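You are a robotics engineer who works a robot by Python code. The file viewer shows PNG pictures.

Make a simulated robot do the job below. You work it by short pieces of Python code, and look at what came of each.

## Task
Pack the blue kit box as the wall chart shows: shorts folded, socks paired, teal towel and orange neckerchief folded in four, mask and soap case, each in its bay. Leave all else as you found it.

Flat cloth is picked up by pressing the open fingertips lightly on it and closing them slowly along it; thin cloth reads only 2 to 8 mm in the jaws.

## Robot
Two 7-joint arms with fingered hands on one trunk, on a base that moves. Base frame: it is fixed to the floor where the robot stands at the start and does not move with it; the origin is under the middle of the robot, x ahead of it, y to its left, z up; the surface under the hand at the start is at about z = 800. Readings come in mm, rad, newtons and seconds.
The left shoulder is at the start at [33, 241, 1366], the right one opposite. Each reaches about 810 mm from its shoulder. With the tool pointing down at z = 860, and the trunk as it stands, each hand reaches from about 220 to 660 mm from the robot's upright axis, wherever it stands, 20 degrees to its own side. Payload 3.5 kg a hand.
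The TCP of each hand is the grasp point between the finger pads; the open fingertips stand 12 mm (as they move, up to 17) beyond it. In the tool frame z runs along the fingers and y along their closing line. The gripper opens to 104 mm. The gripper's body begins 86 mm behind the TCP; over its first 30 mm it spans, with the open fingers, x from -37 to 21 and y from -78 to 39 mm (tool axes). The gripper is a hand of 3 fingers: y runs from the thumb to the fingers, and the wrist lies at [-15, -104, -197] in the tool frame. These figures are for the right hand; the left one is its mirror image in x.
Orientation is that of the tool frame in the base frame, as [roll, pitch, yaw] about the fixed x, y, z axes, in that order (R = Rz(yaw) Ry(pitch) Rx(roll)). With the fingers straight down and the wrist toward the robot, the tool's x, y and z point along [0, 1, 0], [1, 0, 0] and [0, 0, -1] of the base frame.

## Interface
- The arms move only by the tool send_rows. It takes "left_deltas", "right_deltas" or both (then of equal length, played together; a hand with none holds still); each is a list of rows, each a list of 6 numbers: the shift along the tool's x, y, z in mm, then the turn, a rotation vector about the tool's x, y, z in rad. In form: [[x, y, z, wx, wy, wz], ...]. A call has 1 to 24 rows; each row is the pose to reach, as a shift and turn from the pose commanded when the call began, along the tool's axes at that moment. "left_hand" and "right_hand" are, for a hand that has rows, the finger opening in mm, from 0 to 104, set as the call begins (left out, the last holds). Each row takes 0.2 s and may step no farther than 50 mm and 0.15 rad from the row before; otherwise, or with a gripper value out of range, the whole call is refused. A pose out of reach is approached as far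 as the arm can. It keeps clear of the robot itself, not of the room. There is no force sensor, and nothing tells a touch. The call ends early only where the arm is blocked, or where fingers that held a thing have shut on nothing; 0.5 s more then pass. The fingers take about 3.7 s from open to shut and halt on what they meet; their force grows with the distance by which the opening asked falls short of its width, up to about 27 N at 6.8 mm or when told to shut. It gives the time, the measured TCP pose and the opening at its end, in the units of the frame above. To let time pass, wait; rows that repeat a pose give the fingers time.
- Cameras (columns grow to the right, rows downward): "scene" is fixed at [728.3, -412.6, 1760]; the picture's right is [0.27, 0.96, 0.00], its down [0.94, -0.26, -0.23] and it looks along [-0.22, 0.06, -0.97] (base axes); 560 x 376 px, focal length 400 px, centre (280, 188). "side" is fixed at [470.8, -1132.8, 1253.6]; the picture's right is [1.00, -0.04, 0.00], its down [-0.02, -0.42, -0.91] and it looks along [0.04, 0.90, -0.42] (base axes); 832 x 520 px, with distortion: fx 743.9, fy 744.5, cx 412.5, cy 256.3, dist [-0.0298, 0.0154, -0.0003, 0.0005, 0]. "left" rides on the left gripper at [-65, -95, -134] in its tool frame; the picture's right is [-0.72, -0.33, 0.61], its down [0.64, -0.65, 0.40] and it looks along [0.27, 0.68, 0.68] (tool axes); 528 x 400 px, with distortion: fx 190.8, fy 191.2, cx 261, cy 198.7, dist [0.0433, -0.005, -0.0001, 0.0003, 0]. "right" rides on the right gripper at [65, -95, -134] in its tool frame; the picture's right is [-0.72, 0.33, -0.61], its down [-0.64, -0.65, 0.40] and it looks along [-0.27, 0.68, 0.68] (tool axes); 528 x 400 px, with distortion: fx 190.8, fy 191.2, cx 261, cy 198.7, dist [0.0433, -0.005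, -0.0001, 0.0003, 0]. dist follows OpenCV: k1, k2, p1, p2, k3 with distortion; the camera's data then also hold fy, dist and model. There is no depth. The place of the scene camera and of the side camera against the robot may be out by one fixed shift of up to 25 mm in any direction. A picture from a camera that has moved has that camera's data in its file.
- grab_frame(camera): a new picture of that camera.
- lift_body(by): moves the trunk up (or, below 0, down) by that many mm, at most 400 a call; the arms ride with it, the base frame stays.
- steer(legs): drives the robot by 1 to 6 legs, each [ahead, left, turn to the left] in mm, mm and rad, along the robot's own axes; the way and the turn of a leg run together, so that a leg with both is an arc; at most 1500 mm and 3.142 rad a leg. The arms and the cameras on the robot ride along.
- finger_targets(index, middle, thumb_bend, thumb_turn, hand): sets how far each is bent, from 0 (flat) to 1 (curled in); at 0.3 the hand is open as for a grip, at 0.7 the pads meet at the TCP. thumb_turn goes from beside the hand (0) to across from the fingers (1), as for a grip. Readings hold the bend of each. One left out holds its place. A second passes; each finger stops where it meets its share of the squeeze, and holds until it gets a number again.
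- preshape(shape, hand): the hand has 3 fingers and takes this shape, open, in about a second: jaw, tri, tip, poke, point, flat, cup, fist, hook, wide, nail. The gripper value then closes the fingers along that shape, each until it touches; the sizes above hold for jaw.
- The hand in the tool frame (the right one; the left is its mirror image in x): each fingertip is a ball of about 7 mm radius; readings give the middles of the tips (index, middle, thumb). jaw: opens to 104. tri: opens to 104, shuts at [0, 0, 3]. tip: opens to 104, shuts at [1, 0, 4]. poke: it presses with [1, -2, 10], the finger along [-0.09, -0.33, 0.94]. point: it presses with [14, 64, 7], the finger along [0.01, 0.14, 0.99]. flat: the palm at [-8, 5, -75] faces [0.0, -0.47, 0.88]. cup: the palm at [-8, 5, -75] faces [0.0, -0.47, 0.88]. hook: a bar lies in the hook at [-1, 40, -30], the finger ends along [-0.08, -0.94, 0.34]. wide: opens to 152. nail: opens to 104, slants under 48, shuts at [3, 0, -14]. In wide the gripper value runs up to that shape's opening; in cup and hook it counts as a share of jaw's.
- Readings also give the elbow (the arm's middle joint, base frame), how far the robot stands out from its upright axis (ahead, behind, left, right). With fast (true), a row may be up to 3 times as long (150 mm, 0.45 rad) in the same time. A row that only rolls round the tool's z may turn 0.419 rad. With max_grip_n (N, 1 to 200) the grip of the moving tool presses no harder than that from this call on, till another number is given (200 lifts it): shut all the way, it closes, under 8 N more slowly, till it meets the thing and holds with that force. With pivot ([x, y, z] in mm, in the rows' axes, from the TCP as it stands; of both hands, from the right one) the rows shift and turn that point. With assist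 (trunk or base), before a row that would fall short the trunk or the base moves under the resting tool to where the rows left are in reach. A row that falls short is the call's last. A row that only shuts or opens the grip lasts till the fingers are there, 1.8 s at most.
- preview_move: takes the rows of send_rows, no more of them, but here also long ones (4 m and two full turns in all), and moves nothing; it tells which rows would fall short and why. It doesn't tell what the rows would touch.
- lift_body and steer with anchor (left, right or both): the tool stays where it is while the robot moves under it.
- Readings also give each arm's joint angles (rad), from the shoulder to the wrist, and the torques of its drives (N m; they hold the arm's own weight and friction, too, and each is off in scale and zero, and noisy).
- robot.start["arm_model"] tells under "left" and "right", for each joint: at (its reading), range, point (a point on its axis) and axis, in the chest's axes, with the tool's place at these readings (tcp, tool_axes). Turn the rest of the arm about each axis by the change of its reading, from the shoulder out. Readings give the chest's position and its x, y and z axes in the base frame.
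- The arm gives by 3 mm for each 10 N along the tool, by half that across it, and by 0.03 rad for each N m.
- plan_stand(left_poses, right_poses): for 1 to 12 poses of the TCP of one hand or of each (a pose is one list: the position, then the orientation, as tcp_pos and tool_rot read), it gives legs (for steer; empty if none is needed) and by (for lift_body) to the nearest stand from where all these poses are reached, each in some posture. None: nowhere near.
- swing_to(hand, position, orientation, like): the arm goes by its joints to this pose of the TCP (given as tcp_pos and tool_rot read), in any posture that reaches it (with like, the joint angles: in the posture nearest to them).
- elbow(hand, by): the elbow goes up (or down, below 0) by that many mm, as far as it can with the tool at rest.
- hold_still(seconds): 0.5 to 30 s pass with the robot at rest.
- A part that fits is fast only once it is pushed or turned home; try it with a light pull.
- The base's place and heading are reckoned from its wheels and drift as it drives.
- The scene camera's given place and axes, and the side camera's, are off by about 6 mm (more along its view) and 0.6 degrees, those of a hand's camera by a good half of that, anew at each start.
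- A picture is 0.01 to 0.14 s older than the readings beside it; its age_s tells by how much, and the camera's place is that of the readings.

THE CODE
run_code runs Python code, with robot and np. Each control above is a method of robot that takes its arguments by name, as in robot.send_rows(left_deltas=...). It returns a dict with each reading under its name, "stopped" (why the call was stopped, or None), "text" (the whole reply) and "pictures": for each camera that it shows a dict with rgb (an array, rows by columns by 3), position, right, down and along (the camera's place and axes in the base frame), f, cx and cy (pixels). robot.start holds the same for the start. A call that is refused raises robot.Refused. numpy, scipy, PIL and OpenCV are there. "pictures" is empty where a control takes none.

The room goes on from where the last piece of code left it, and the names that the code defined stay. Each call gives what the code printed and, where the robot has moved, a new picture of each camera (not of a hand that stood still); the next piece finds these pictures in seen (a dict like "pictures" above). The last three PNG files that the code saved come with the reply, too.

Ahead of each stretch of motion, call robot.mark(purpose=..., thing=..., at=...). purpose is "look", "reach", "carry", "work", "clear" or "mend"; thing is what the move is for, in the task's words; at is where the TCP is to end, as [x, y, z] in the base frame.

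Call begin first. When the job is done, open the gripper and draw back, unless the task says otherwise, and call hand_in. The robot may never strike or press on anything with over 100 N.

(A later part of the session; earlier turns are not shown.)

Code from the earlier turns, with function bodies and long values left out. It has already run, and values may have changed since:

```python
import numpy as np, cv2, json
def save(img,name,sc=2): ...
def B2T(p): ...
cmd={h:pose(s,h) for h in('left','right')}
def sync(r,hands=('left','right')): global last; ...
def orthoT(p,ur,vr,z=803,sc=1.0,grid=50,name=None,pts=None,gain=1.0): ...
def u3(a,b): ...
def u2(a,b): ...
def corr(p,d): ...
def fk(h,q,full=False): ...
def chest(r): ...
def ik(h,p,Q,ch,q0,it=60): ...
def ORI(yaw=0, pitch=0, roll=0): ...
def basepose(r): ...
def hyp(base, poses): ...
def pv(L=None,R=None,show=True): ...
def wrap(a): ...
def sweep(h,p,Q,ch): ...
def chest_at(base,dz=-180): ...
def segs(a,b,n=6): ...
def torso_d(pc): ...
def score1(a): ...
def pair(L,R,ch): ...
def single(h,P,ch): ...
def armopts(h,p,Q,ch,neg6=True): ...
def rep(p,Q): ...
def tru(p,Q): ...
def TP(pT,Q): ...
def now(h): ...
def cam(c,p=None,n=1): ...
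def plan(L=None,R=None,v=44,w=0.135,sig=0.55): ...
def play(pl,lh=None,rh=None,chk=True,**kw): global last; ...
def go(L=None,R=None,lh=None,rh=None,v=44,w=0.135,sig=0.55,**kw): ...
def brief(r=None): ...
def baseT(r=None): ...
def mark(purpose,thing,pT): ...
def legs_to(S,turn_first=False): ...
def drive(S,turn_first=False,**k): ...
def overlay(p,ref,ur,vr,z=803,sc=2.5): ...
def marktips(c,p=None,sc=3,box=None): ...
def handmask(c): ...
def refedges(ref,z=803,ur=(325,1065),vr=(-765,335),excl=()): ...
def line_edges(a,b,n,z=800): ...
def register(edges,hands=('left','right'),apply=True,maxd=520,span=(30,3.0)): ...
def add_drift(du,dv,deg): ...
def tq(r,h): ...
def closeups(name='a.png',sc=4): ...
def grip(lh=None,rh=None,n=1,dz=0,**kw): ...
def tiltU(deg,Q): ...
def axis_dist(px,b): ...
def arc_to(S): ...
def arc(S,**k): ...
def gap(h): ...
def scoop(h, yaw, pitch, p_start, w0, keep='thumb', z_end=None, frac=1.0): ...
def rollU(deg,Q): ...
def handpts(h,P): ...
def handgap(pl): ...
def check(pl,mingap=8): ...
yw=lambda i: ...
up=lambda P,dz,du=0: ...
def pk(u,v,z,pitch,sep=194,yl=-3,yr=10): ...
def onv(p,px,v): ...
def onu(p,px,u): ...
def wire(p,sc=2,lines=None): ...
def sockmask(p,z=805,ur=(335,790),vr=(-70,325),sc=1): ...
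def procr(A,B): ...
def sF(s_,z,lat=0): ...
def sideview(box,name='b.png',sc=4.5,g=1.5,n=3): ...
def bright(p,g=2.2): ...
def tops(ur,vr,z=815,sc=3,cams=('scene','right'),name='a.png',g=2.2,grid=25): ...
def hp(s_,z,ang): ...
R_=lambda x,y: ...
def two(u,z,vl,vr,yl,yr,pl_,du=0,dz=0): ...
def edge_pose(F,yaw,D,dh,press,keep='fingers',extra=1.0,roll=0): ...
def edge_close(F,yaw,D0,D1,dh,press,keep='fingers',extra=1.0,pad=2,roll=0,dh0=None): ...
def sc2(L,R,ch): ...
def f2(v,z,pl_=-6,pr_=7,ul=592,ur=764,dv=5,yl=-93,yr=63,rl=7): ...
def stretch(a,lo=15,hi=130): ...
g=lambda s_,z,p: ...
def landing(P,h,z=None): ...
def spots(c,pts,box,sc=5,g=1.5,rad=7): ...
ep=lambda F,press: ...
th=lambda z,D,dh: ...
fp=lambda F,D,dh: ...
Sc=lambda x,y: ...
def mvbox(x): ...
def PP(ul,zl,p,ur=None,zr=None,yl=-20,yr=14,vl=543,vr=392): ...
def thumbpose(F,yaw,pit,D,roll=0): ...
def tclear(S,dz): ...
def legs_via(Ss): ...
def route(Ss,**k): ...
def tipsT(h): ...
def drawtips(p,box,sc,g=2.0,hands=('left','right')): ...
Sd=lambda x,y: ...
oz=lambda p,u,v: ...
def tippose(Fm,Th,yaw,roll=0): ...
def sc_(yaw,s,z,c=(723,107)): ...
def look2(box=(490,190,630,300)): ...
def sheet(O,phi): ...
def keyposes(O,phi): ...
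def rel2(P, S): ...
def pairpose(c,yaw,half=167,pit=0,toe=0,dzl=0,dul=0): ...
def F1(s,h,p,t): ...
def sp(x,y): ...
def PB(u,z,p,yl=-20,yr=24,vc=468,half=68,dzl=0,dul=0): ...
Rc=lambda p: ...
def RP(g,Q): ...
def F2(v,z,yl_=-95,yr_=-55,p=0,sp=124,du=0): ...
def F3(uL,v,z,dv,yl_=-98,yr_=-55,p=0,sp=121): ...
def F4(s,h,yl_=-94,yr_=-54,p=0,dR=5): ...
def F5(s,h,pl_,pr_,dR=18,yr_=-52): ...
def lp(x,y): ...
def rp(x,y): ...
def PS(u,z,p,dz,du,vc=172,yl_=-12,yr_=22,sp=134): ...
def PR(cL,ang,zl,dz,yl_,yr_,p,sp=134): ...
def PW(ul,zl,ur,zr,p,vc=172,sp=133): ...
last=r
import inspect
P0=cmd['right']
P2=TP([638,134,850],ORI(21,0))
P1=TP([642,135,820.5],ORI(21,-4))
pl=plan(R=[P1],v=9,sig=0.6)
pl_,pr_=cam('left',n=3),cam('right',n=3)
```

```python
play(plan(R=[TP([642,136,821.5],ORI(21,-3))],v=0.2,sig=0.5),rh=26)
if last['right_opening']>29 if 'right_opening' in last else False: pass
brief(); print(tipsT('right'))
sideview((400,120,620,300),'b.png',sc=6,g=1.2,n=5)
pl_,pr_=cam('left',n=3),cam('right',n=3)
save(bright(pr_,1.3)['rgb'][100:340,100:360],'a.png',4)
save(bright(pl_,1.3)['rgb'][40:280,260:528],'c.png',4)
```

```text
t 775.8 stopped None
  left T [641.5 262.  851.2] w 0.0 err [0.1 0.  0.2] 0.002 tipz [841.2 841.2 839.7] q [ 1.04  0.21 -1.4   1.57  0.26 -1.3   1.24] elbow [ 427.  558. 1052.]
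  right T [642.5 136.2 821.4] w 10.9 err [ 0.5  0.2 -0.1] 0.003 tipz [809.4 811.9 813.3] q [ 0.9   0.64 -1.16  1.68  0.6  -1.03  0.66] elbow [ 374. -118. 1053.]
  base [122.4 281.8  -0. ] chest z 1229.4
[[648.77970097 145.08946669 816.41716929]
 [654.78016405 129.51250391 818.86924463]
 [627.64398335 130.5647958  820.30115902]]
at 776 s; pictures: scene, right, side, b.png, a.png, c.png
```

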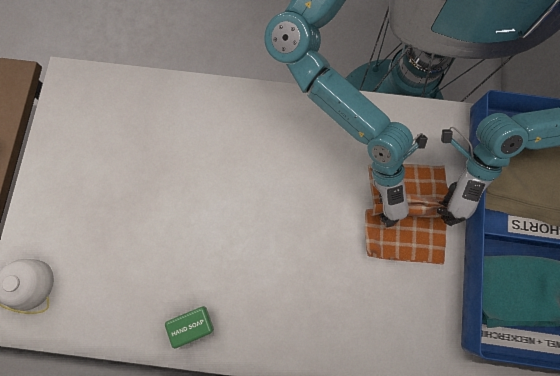

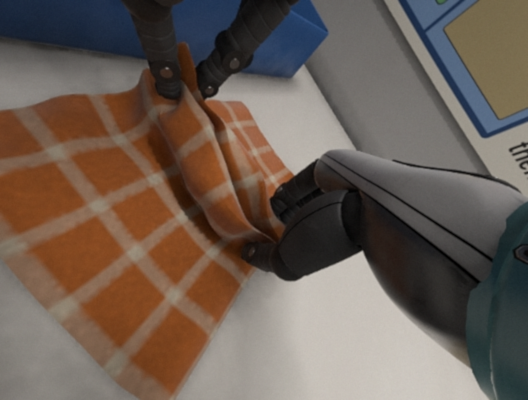

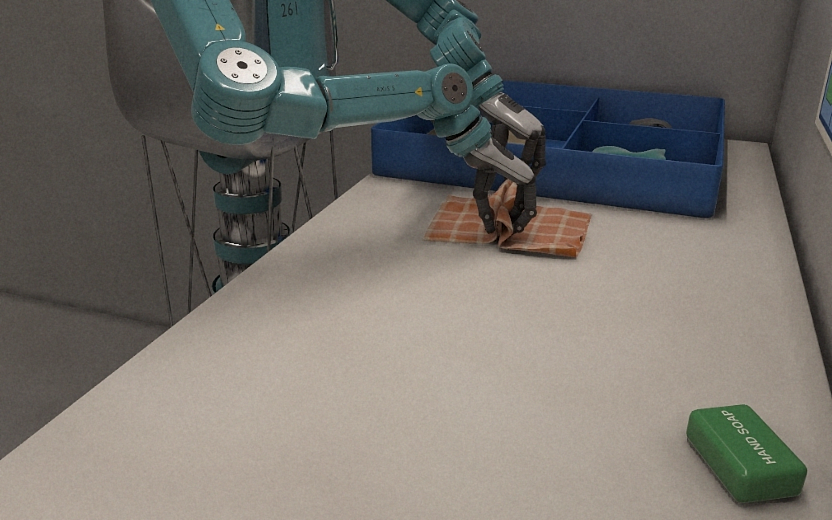

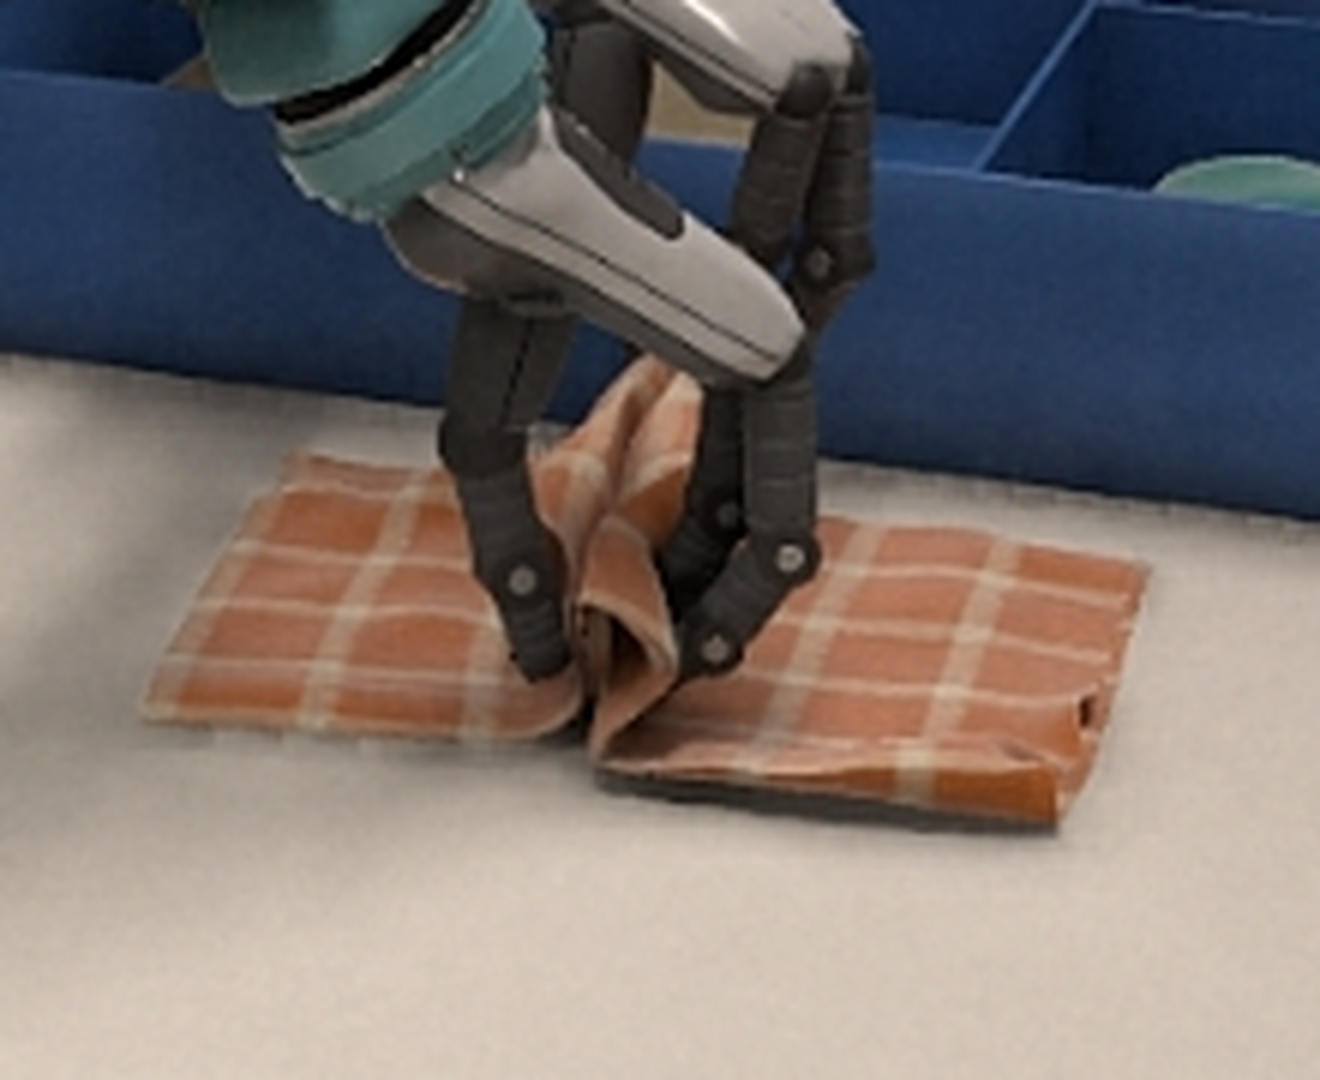

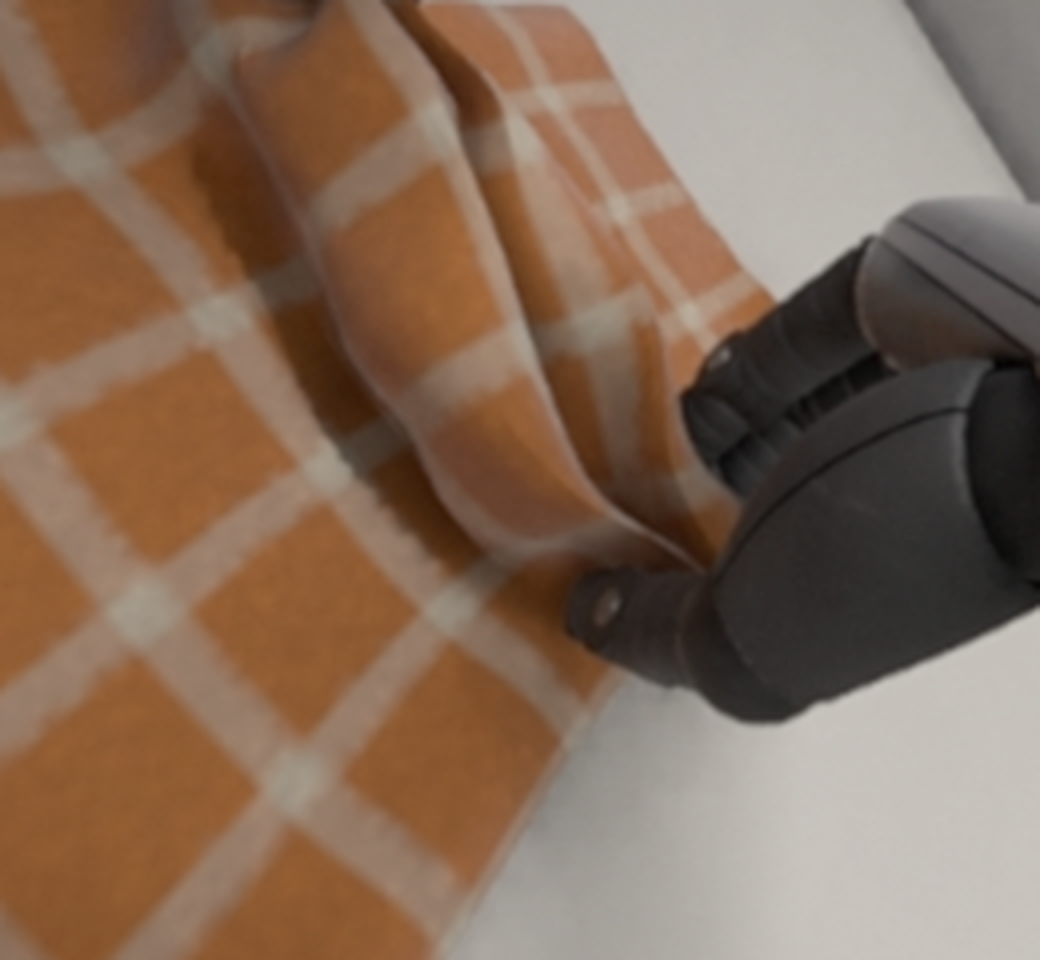

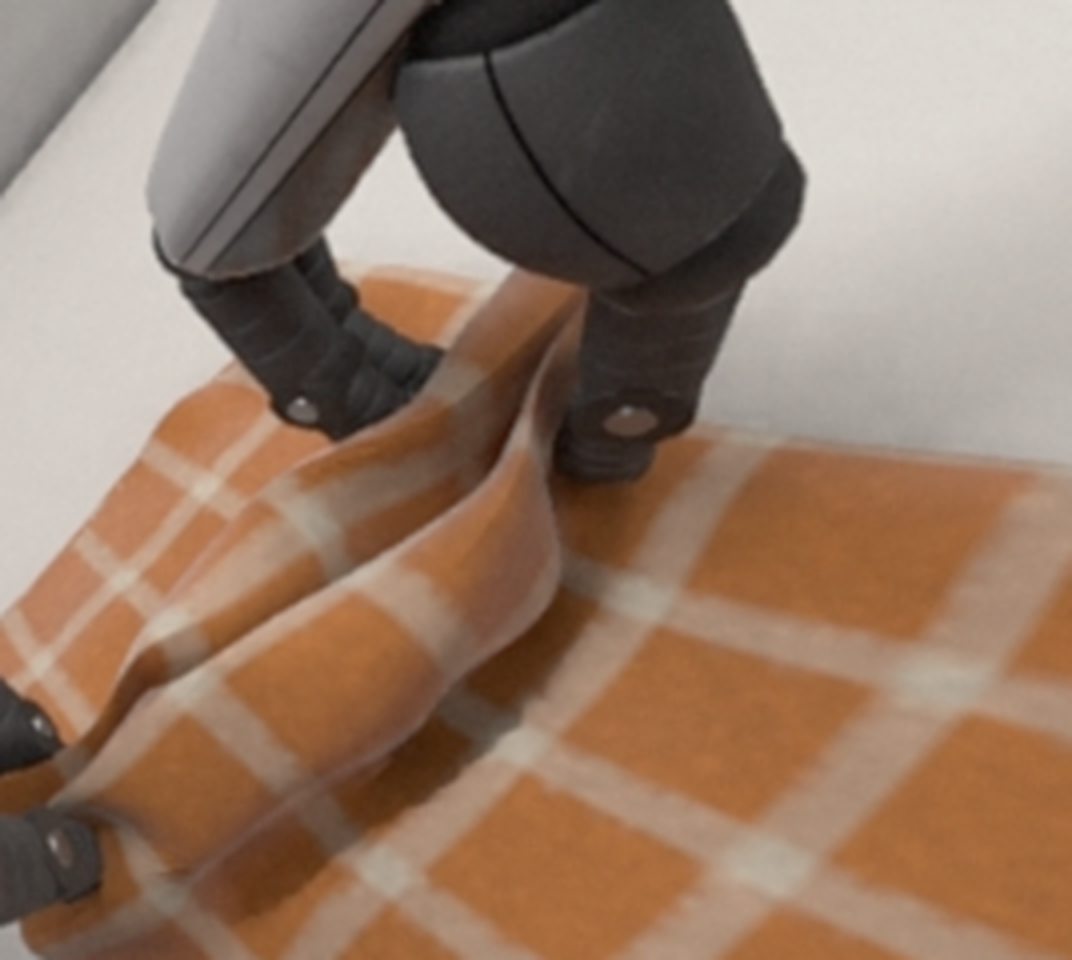

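```python
grip(rh=0,n=4); print(gap('left'),gap('right'))
mark('carry','orange neckerchief',[642,136,920])
go(L=[TP([641,262,948],ORI(-10,5))],R=[TP([646,132,922],ORI(21,2))],v=18)
brief(); print(gap('left'),gap('right'))
sideview((400,60,620,300),'b.png',sc=5,g=1.3,n=5)
pl_,pr_=cam('left',n=3),cam('right',n=3)
save(bright(pr_,1.3)['rgb'],'a.png',2.2)
save(bright(pl_,1.3)['rgb'],'c.png',2.2)
```

```text
[ 1.2  3.6 13.7 16.6] [ 3.6  6.8 16.4 17.4]
t 779.5 stopped None
  left T [640.7 261.8 948.7] w 0.0 err [-0.3 -0.2  0.7] 0.002 tipz [938.7 938.7 937.1] q [ 1.2   0.24 -1.32  1.74  0.44 -1.49  1.19] elbow [ 451.  565. 1094.]
  right T [646.2 131.9 921.5] w 0.0 err [ 0.2 -0.1 -0.5] 0.003 tipz [909.4 911.1 911.4] q [ 1.01  0.74 -1.09  1.91  0.69 -1.18  0.7 ] elbow [ 380. -143. 1088.]
  base [122.4 281.8  -0. ] chest z 1228.6
[ 1.2  3.6 13.7 16.6] [ 1.9  4.4 14.9 15.7]
at 780 s; pictures: scene, right, left, side, b.png, a.png, c.png
```

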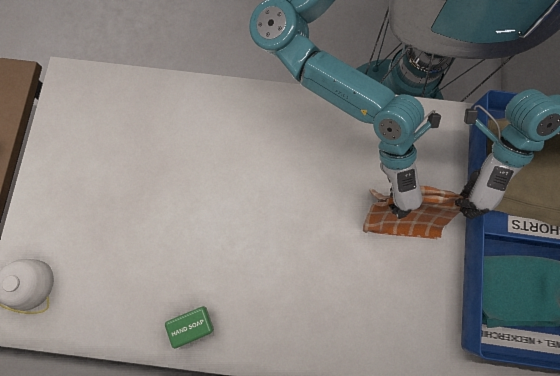

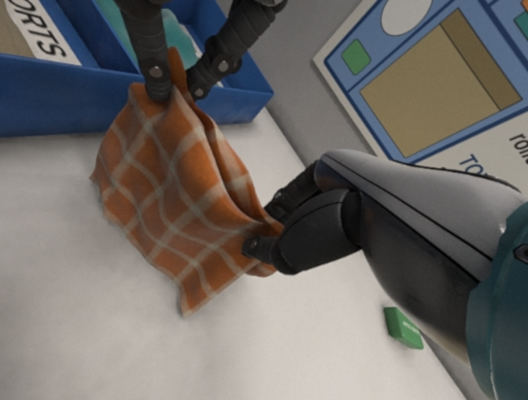

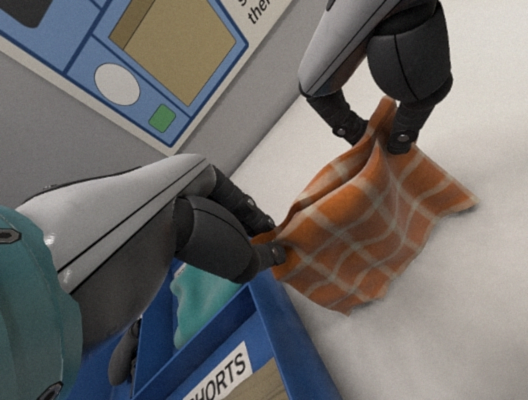

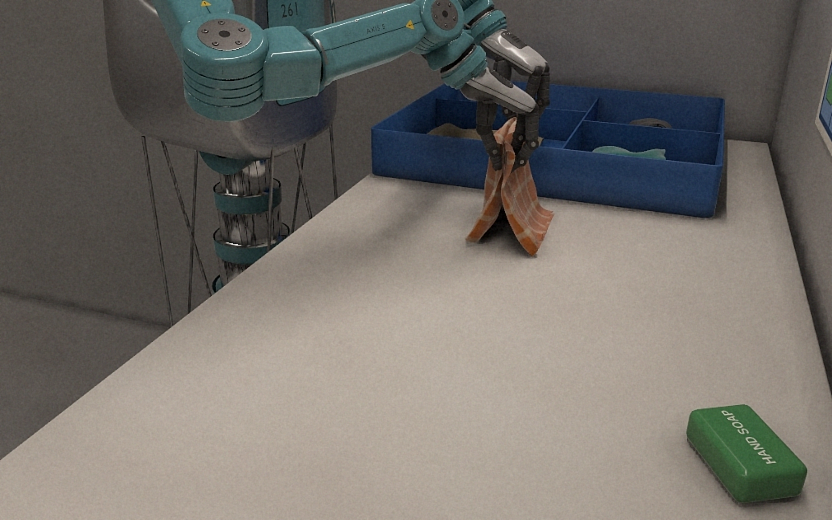

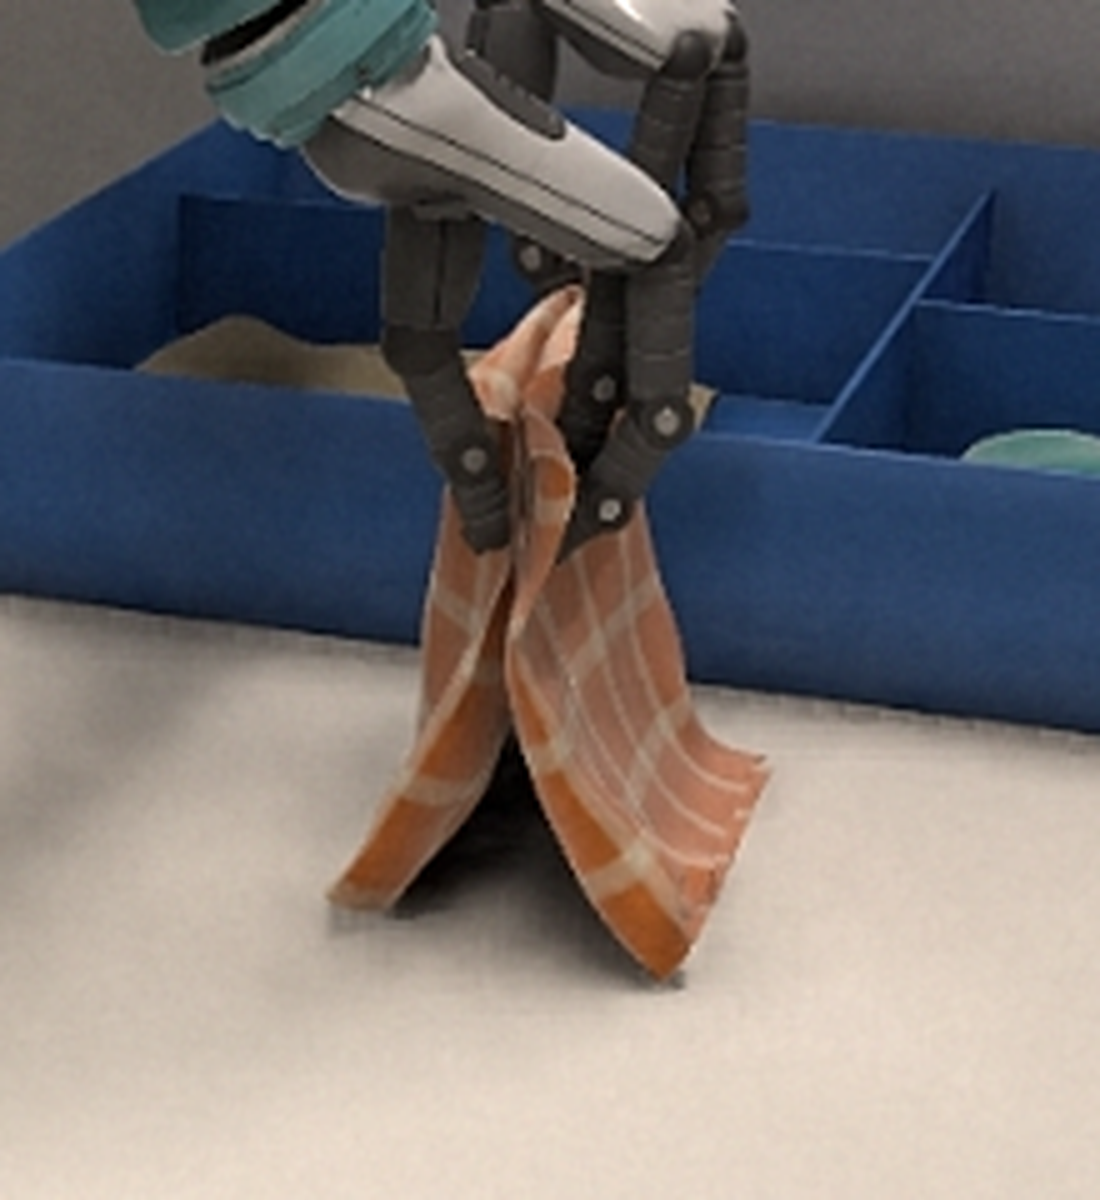

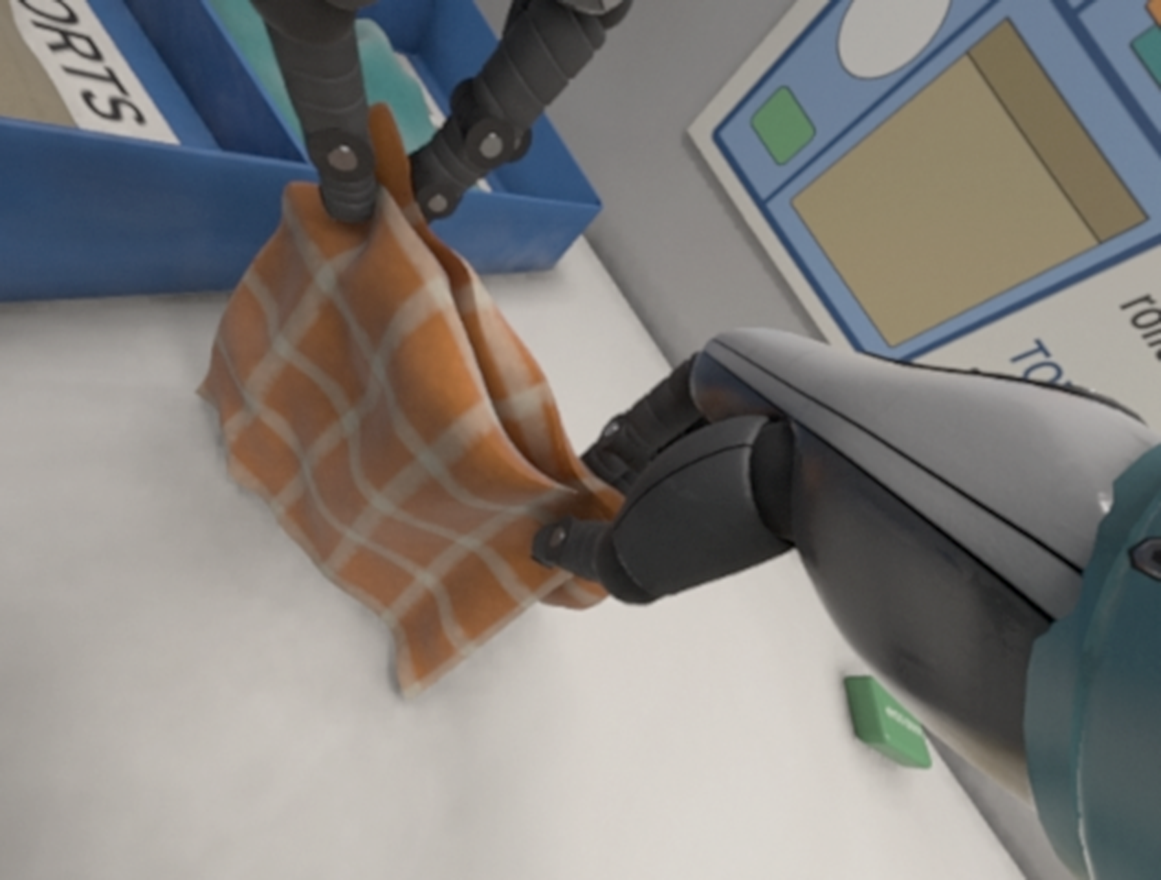

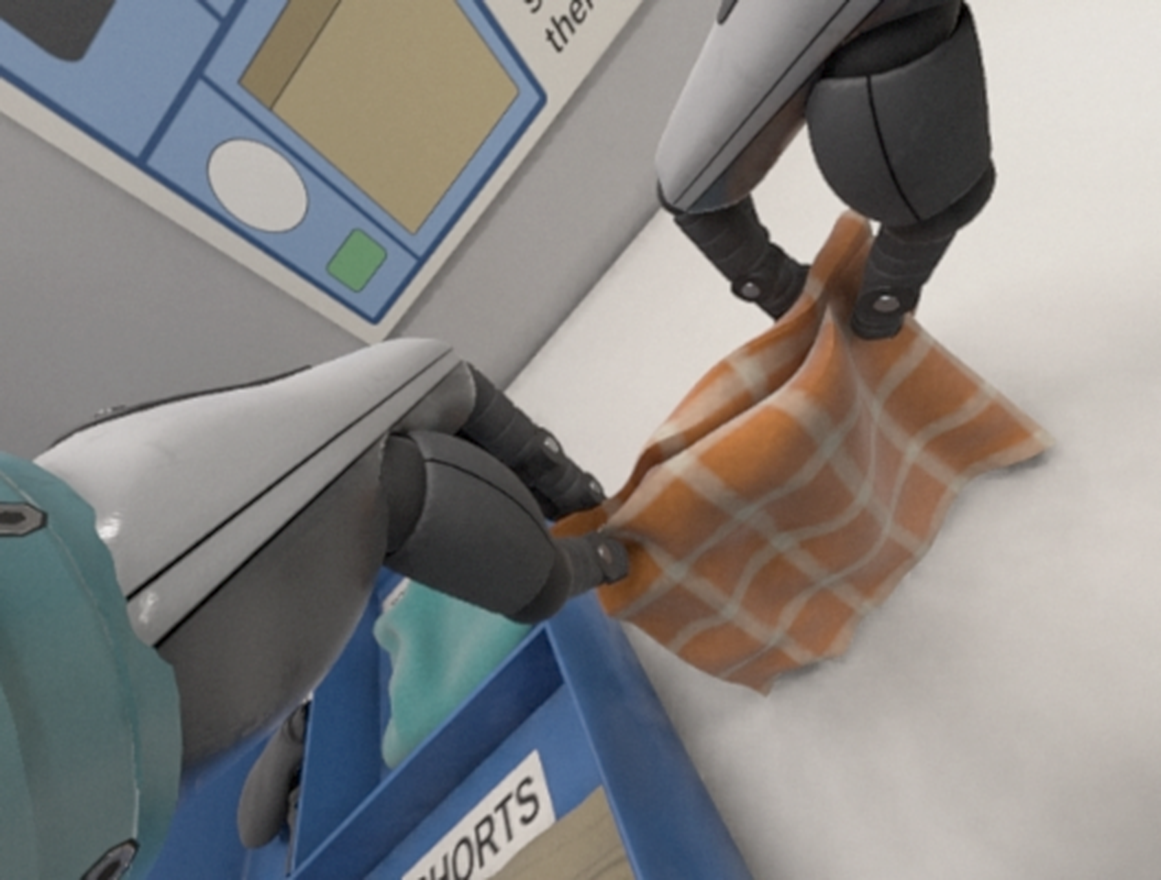

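```python
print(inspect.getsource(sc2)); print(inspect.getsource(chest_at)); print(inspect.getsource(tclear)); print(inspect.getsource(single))
def PN(u,z,p,du=0,dz=0,vc=464,half=69,yl=-18,yr=22):
    return TP([u-du/2,vc+half,z+dz/2],ORI(yl,p)),TP([u+du/2,vc-half,z-dz/2],ORI(yr,p))
keys=[PN(850,1070,35,0,28),PN(885,1010,40,10,26),PN(885,965,40,12,25),PN(850,905,40,22,16),PN(810,872,36,28,6),PN(778,858,32,28,4)]
for S in [(138,325,4),(138,325,0),(122.4,281.8,0),(135,300,8)]:
  for dz in (-140,-165,-190):
    ch=chest_at(S,dz)
    print(S,dz,np.round(tclear(S,dz)),[np.round(sc2(L,R,ch),2) for L,R in keys])
```

```text
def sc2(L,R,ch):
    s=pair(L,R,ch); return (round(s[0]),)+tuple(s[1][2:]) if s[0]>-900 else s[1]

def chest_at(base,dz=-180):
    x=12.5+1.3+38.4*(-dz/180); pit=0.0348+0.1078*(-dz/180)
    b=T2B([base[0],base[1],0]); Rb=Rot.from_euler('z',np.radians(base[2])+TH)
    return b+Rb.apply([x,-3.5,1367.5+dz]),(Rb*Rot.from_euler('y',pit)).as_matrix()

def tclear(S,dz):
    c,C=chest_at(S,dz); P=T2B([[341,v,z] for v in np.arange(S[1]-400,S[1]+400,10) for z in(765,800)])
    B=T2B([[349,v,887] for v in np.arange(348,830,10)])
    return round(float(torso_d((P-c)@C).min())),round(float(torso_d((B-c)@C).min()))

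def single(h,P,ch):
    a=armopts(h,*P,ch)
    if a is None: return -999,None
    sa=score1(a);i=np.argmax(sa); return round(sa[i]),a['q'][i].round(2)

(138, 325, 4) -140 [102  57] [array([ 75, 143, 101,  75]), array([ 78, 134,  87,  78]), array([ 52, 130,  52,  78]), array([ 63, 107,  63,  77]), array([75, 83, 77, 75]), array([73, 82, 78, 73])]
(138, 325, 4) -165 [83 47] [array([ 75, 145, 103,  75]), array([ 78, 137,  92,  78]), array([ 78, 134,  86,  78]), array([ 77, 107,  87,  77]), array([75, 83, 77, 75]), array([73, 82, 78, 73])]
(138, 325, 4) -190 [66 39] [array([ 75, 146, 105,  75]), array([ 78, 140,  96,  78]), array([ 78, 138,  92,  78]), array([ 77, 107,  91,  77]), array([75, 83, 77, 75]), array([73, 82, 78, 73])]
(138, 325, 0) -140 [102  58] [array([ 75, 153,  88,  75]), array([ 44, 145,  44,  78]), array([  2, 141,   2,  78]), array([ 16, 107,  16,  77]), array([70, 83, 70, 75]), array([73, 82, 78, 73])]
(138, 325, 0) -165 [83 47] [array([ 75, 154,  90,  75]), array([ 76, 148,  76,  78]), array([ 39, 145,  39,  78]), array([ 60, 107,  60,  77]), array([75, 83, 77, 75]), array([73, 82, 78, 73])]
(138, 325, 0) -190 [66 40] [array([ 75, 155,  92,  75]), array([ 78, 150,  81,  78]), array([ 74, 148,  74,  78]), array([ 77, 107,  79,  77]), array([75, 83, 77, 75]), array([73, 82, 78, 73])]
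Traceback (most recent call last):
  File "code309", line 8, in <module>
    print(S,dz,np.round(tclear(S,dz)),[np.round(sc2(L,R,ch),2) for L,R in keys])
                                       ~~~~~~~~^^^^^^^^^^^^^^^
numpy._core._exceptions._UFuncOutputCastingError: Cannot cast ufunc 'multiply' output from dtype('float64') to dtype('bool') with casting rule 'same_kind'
at 780 s; pictures: none, as the robot has not moved
```

```python
S=(138,325,4)
K0=PN(835,1108,28,0,30)
mark('carry','orange neckerchief',[835,464,1083])
L1,R1=TP([655,266,1085],ORI(-14,14)),TP([658,129,1055],ORI(21,12))
L2,R2=rel2(K0[0],S),rel2(K0[1],S)
print(B2T(L2[0]),B2T(R2[0]))
pl=plan([L1,L2],[R1,R2],v=[26,30],sig=0.9); print(len(pl['left']),handgap(pl).round())
play(pl); brief(); print(gap('left'),gap('right'))
sideview((400,0,832,280),'b.png',sc=3,g=1.3,n=3)
```

```text
[ 831.67873465  435.47079136 1123.        ] [ 821.42787459  297.85204312 1093.        ]
17 [24. 27. 31. 36. 41. 46. 50. 54. 58. 61. 65. 68. 72. 75. 78. 79. 80.]
t 783.7 stopped None
  left T [ 831.9  438.8 1123.7] w 0.0 err [-0.4 -1.3  0.7] 0.005 tipz [1115.  1113.9 1107.2] q [ 1.4   0.59 -1.02  1.38  0.9  -0.81  0.38] elbow [ 441.  668. 1168.]
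  right T [ 822.4  303.1 1094.1] w 0.0 err [-0.1  0.6  1.1] 0.004 tipz [1086.7 1084.2 1078.4] q [ 1.37  0.13 -1.06  1.24  0.39 -0.97  0.76] elbow [ 475.   27. 1147.]
  base [122.4 281.8  -0. ] chest z 1228.7
[ 2.5  4.5 15.4 16.3] [ 5.   5.3 18.3 16. ]
at 785 s; pictures: scene, right, left, side, b.png
```

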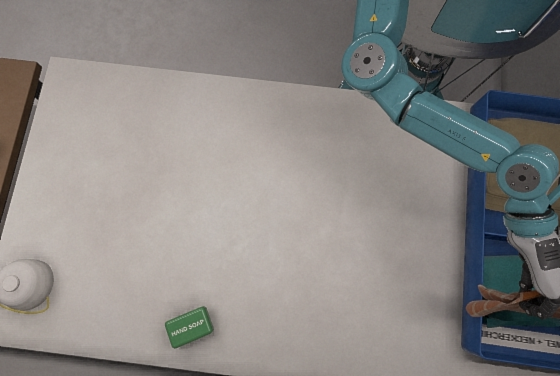

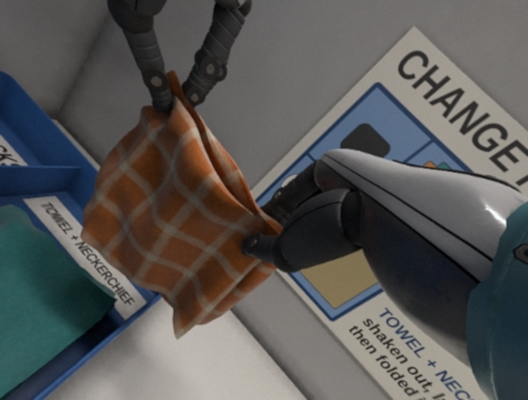

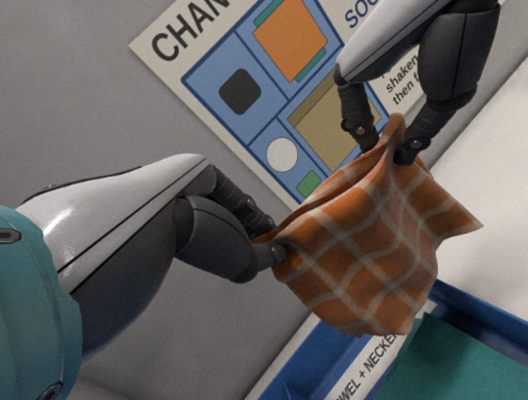

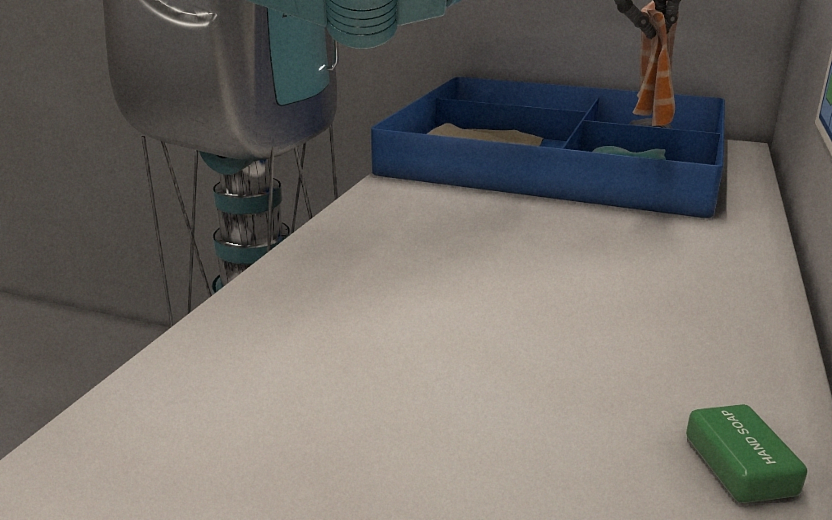

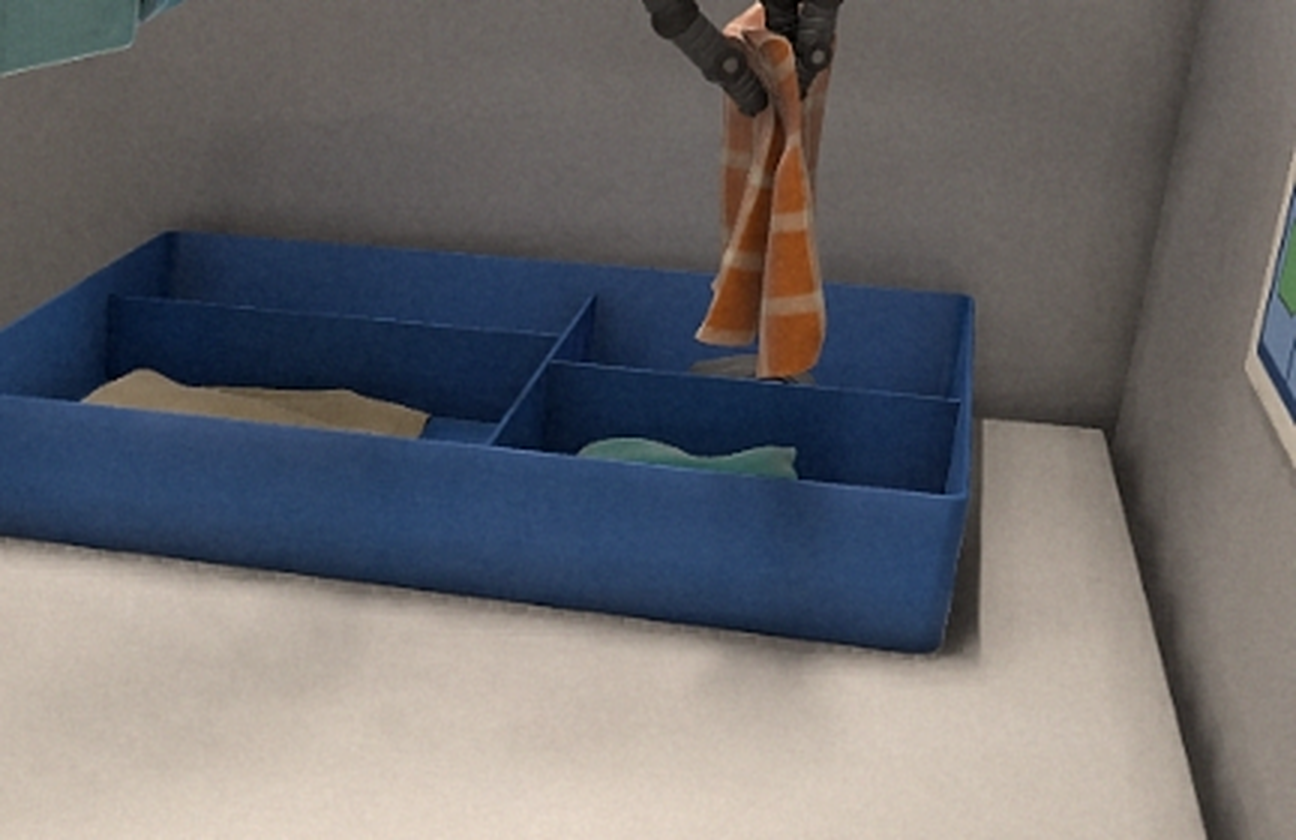

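```python
arc(S); add_drift(0,0,0.026*4)
r=robot.lift_body(by=-25); sync(r); brief(r); print(gap('left'),gap('right'))
sideview((540,0,780,240),'b.png',sc=4.5,g=1.4,n=3)
pl_,pr_=cam('left',n=3),cam('right',n=3)
save(bright(pr_,1.5)['rgb'],'a.png',2.4)
save(bright(pl_,1.5)['rgb'],'c.png',2.4)
```

```text
t 788.3 stopped None
  left T [ 833.6  530.5 1099. ] w 0.0 err [0. 0. 0.] 0.0 tipz [1090.3 1089.2 1082.5] q [ 1.23  0.46 -0.66  1.42  0.75 -0.99  0.21] elbow [ 435.  705. 1095.]
  right T [ 833.9  395.8 1069. ] w 0.0 err [0. 0. 0.] 0.0 tipz [1061.6 1059.2 1053.3] q [ 1.17 -0.04 -0.65  1.28  0.17 -1.08  0.44] elbow [ 490.  137. 1069.]
  base [137.1 320.5   4. ] chest z 1203.4
[ 2.5  4.5 15.4 16.3] [ 5.   5.3 18.3 16. ]
at 790 s; pictures: scene, right, left, side, b.png, a.png, c.png
```

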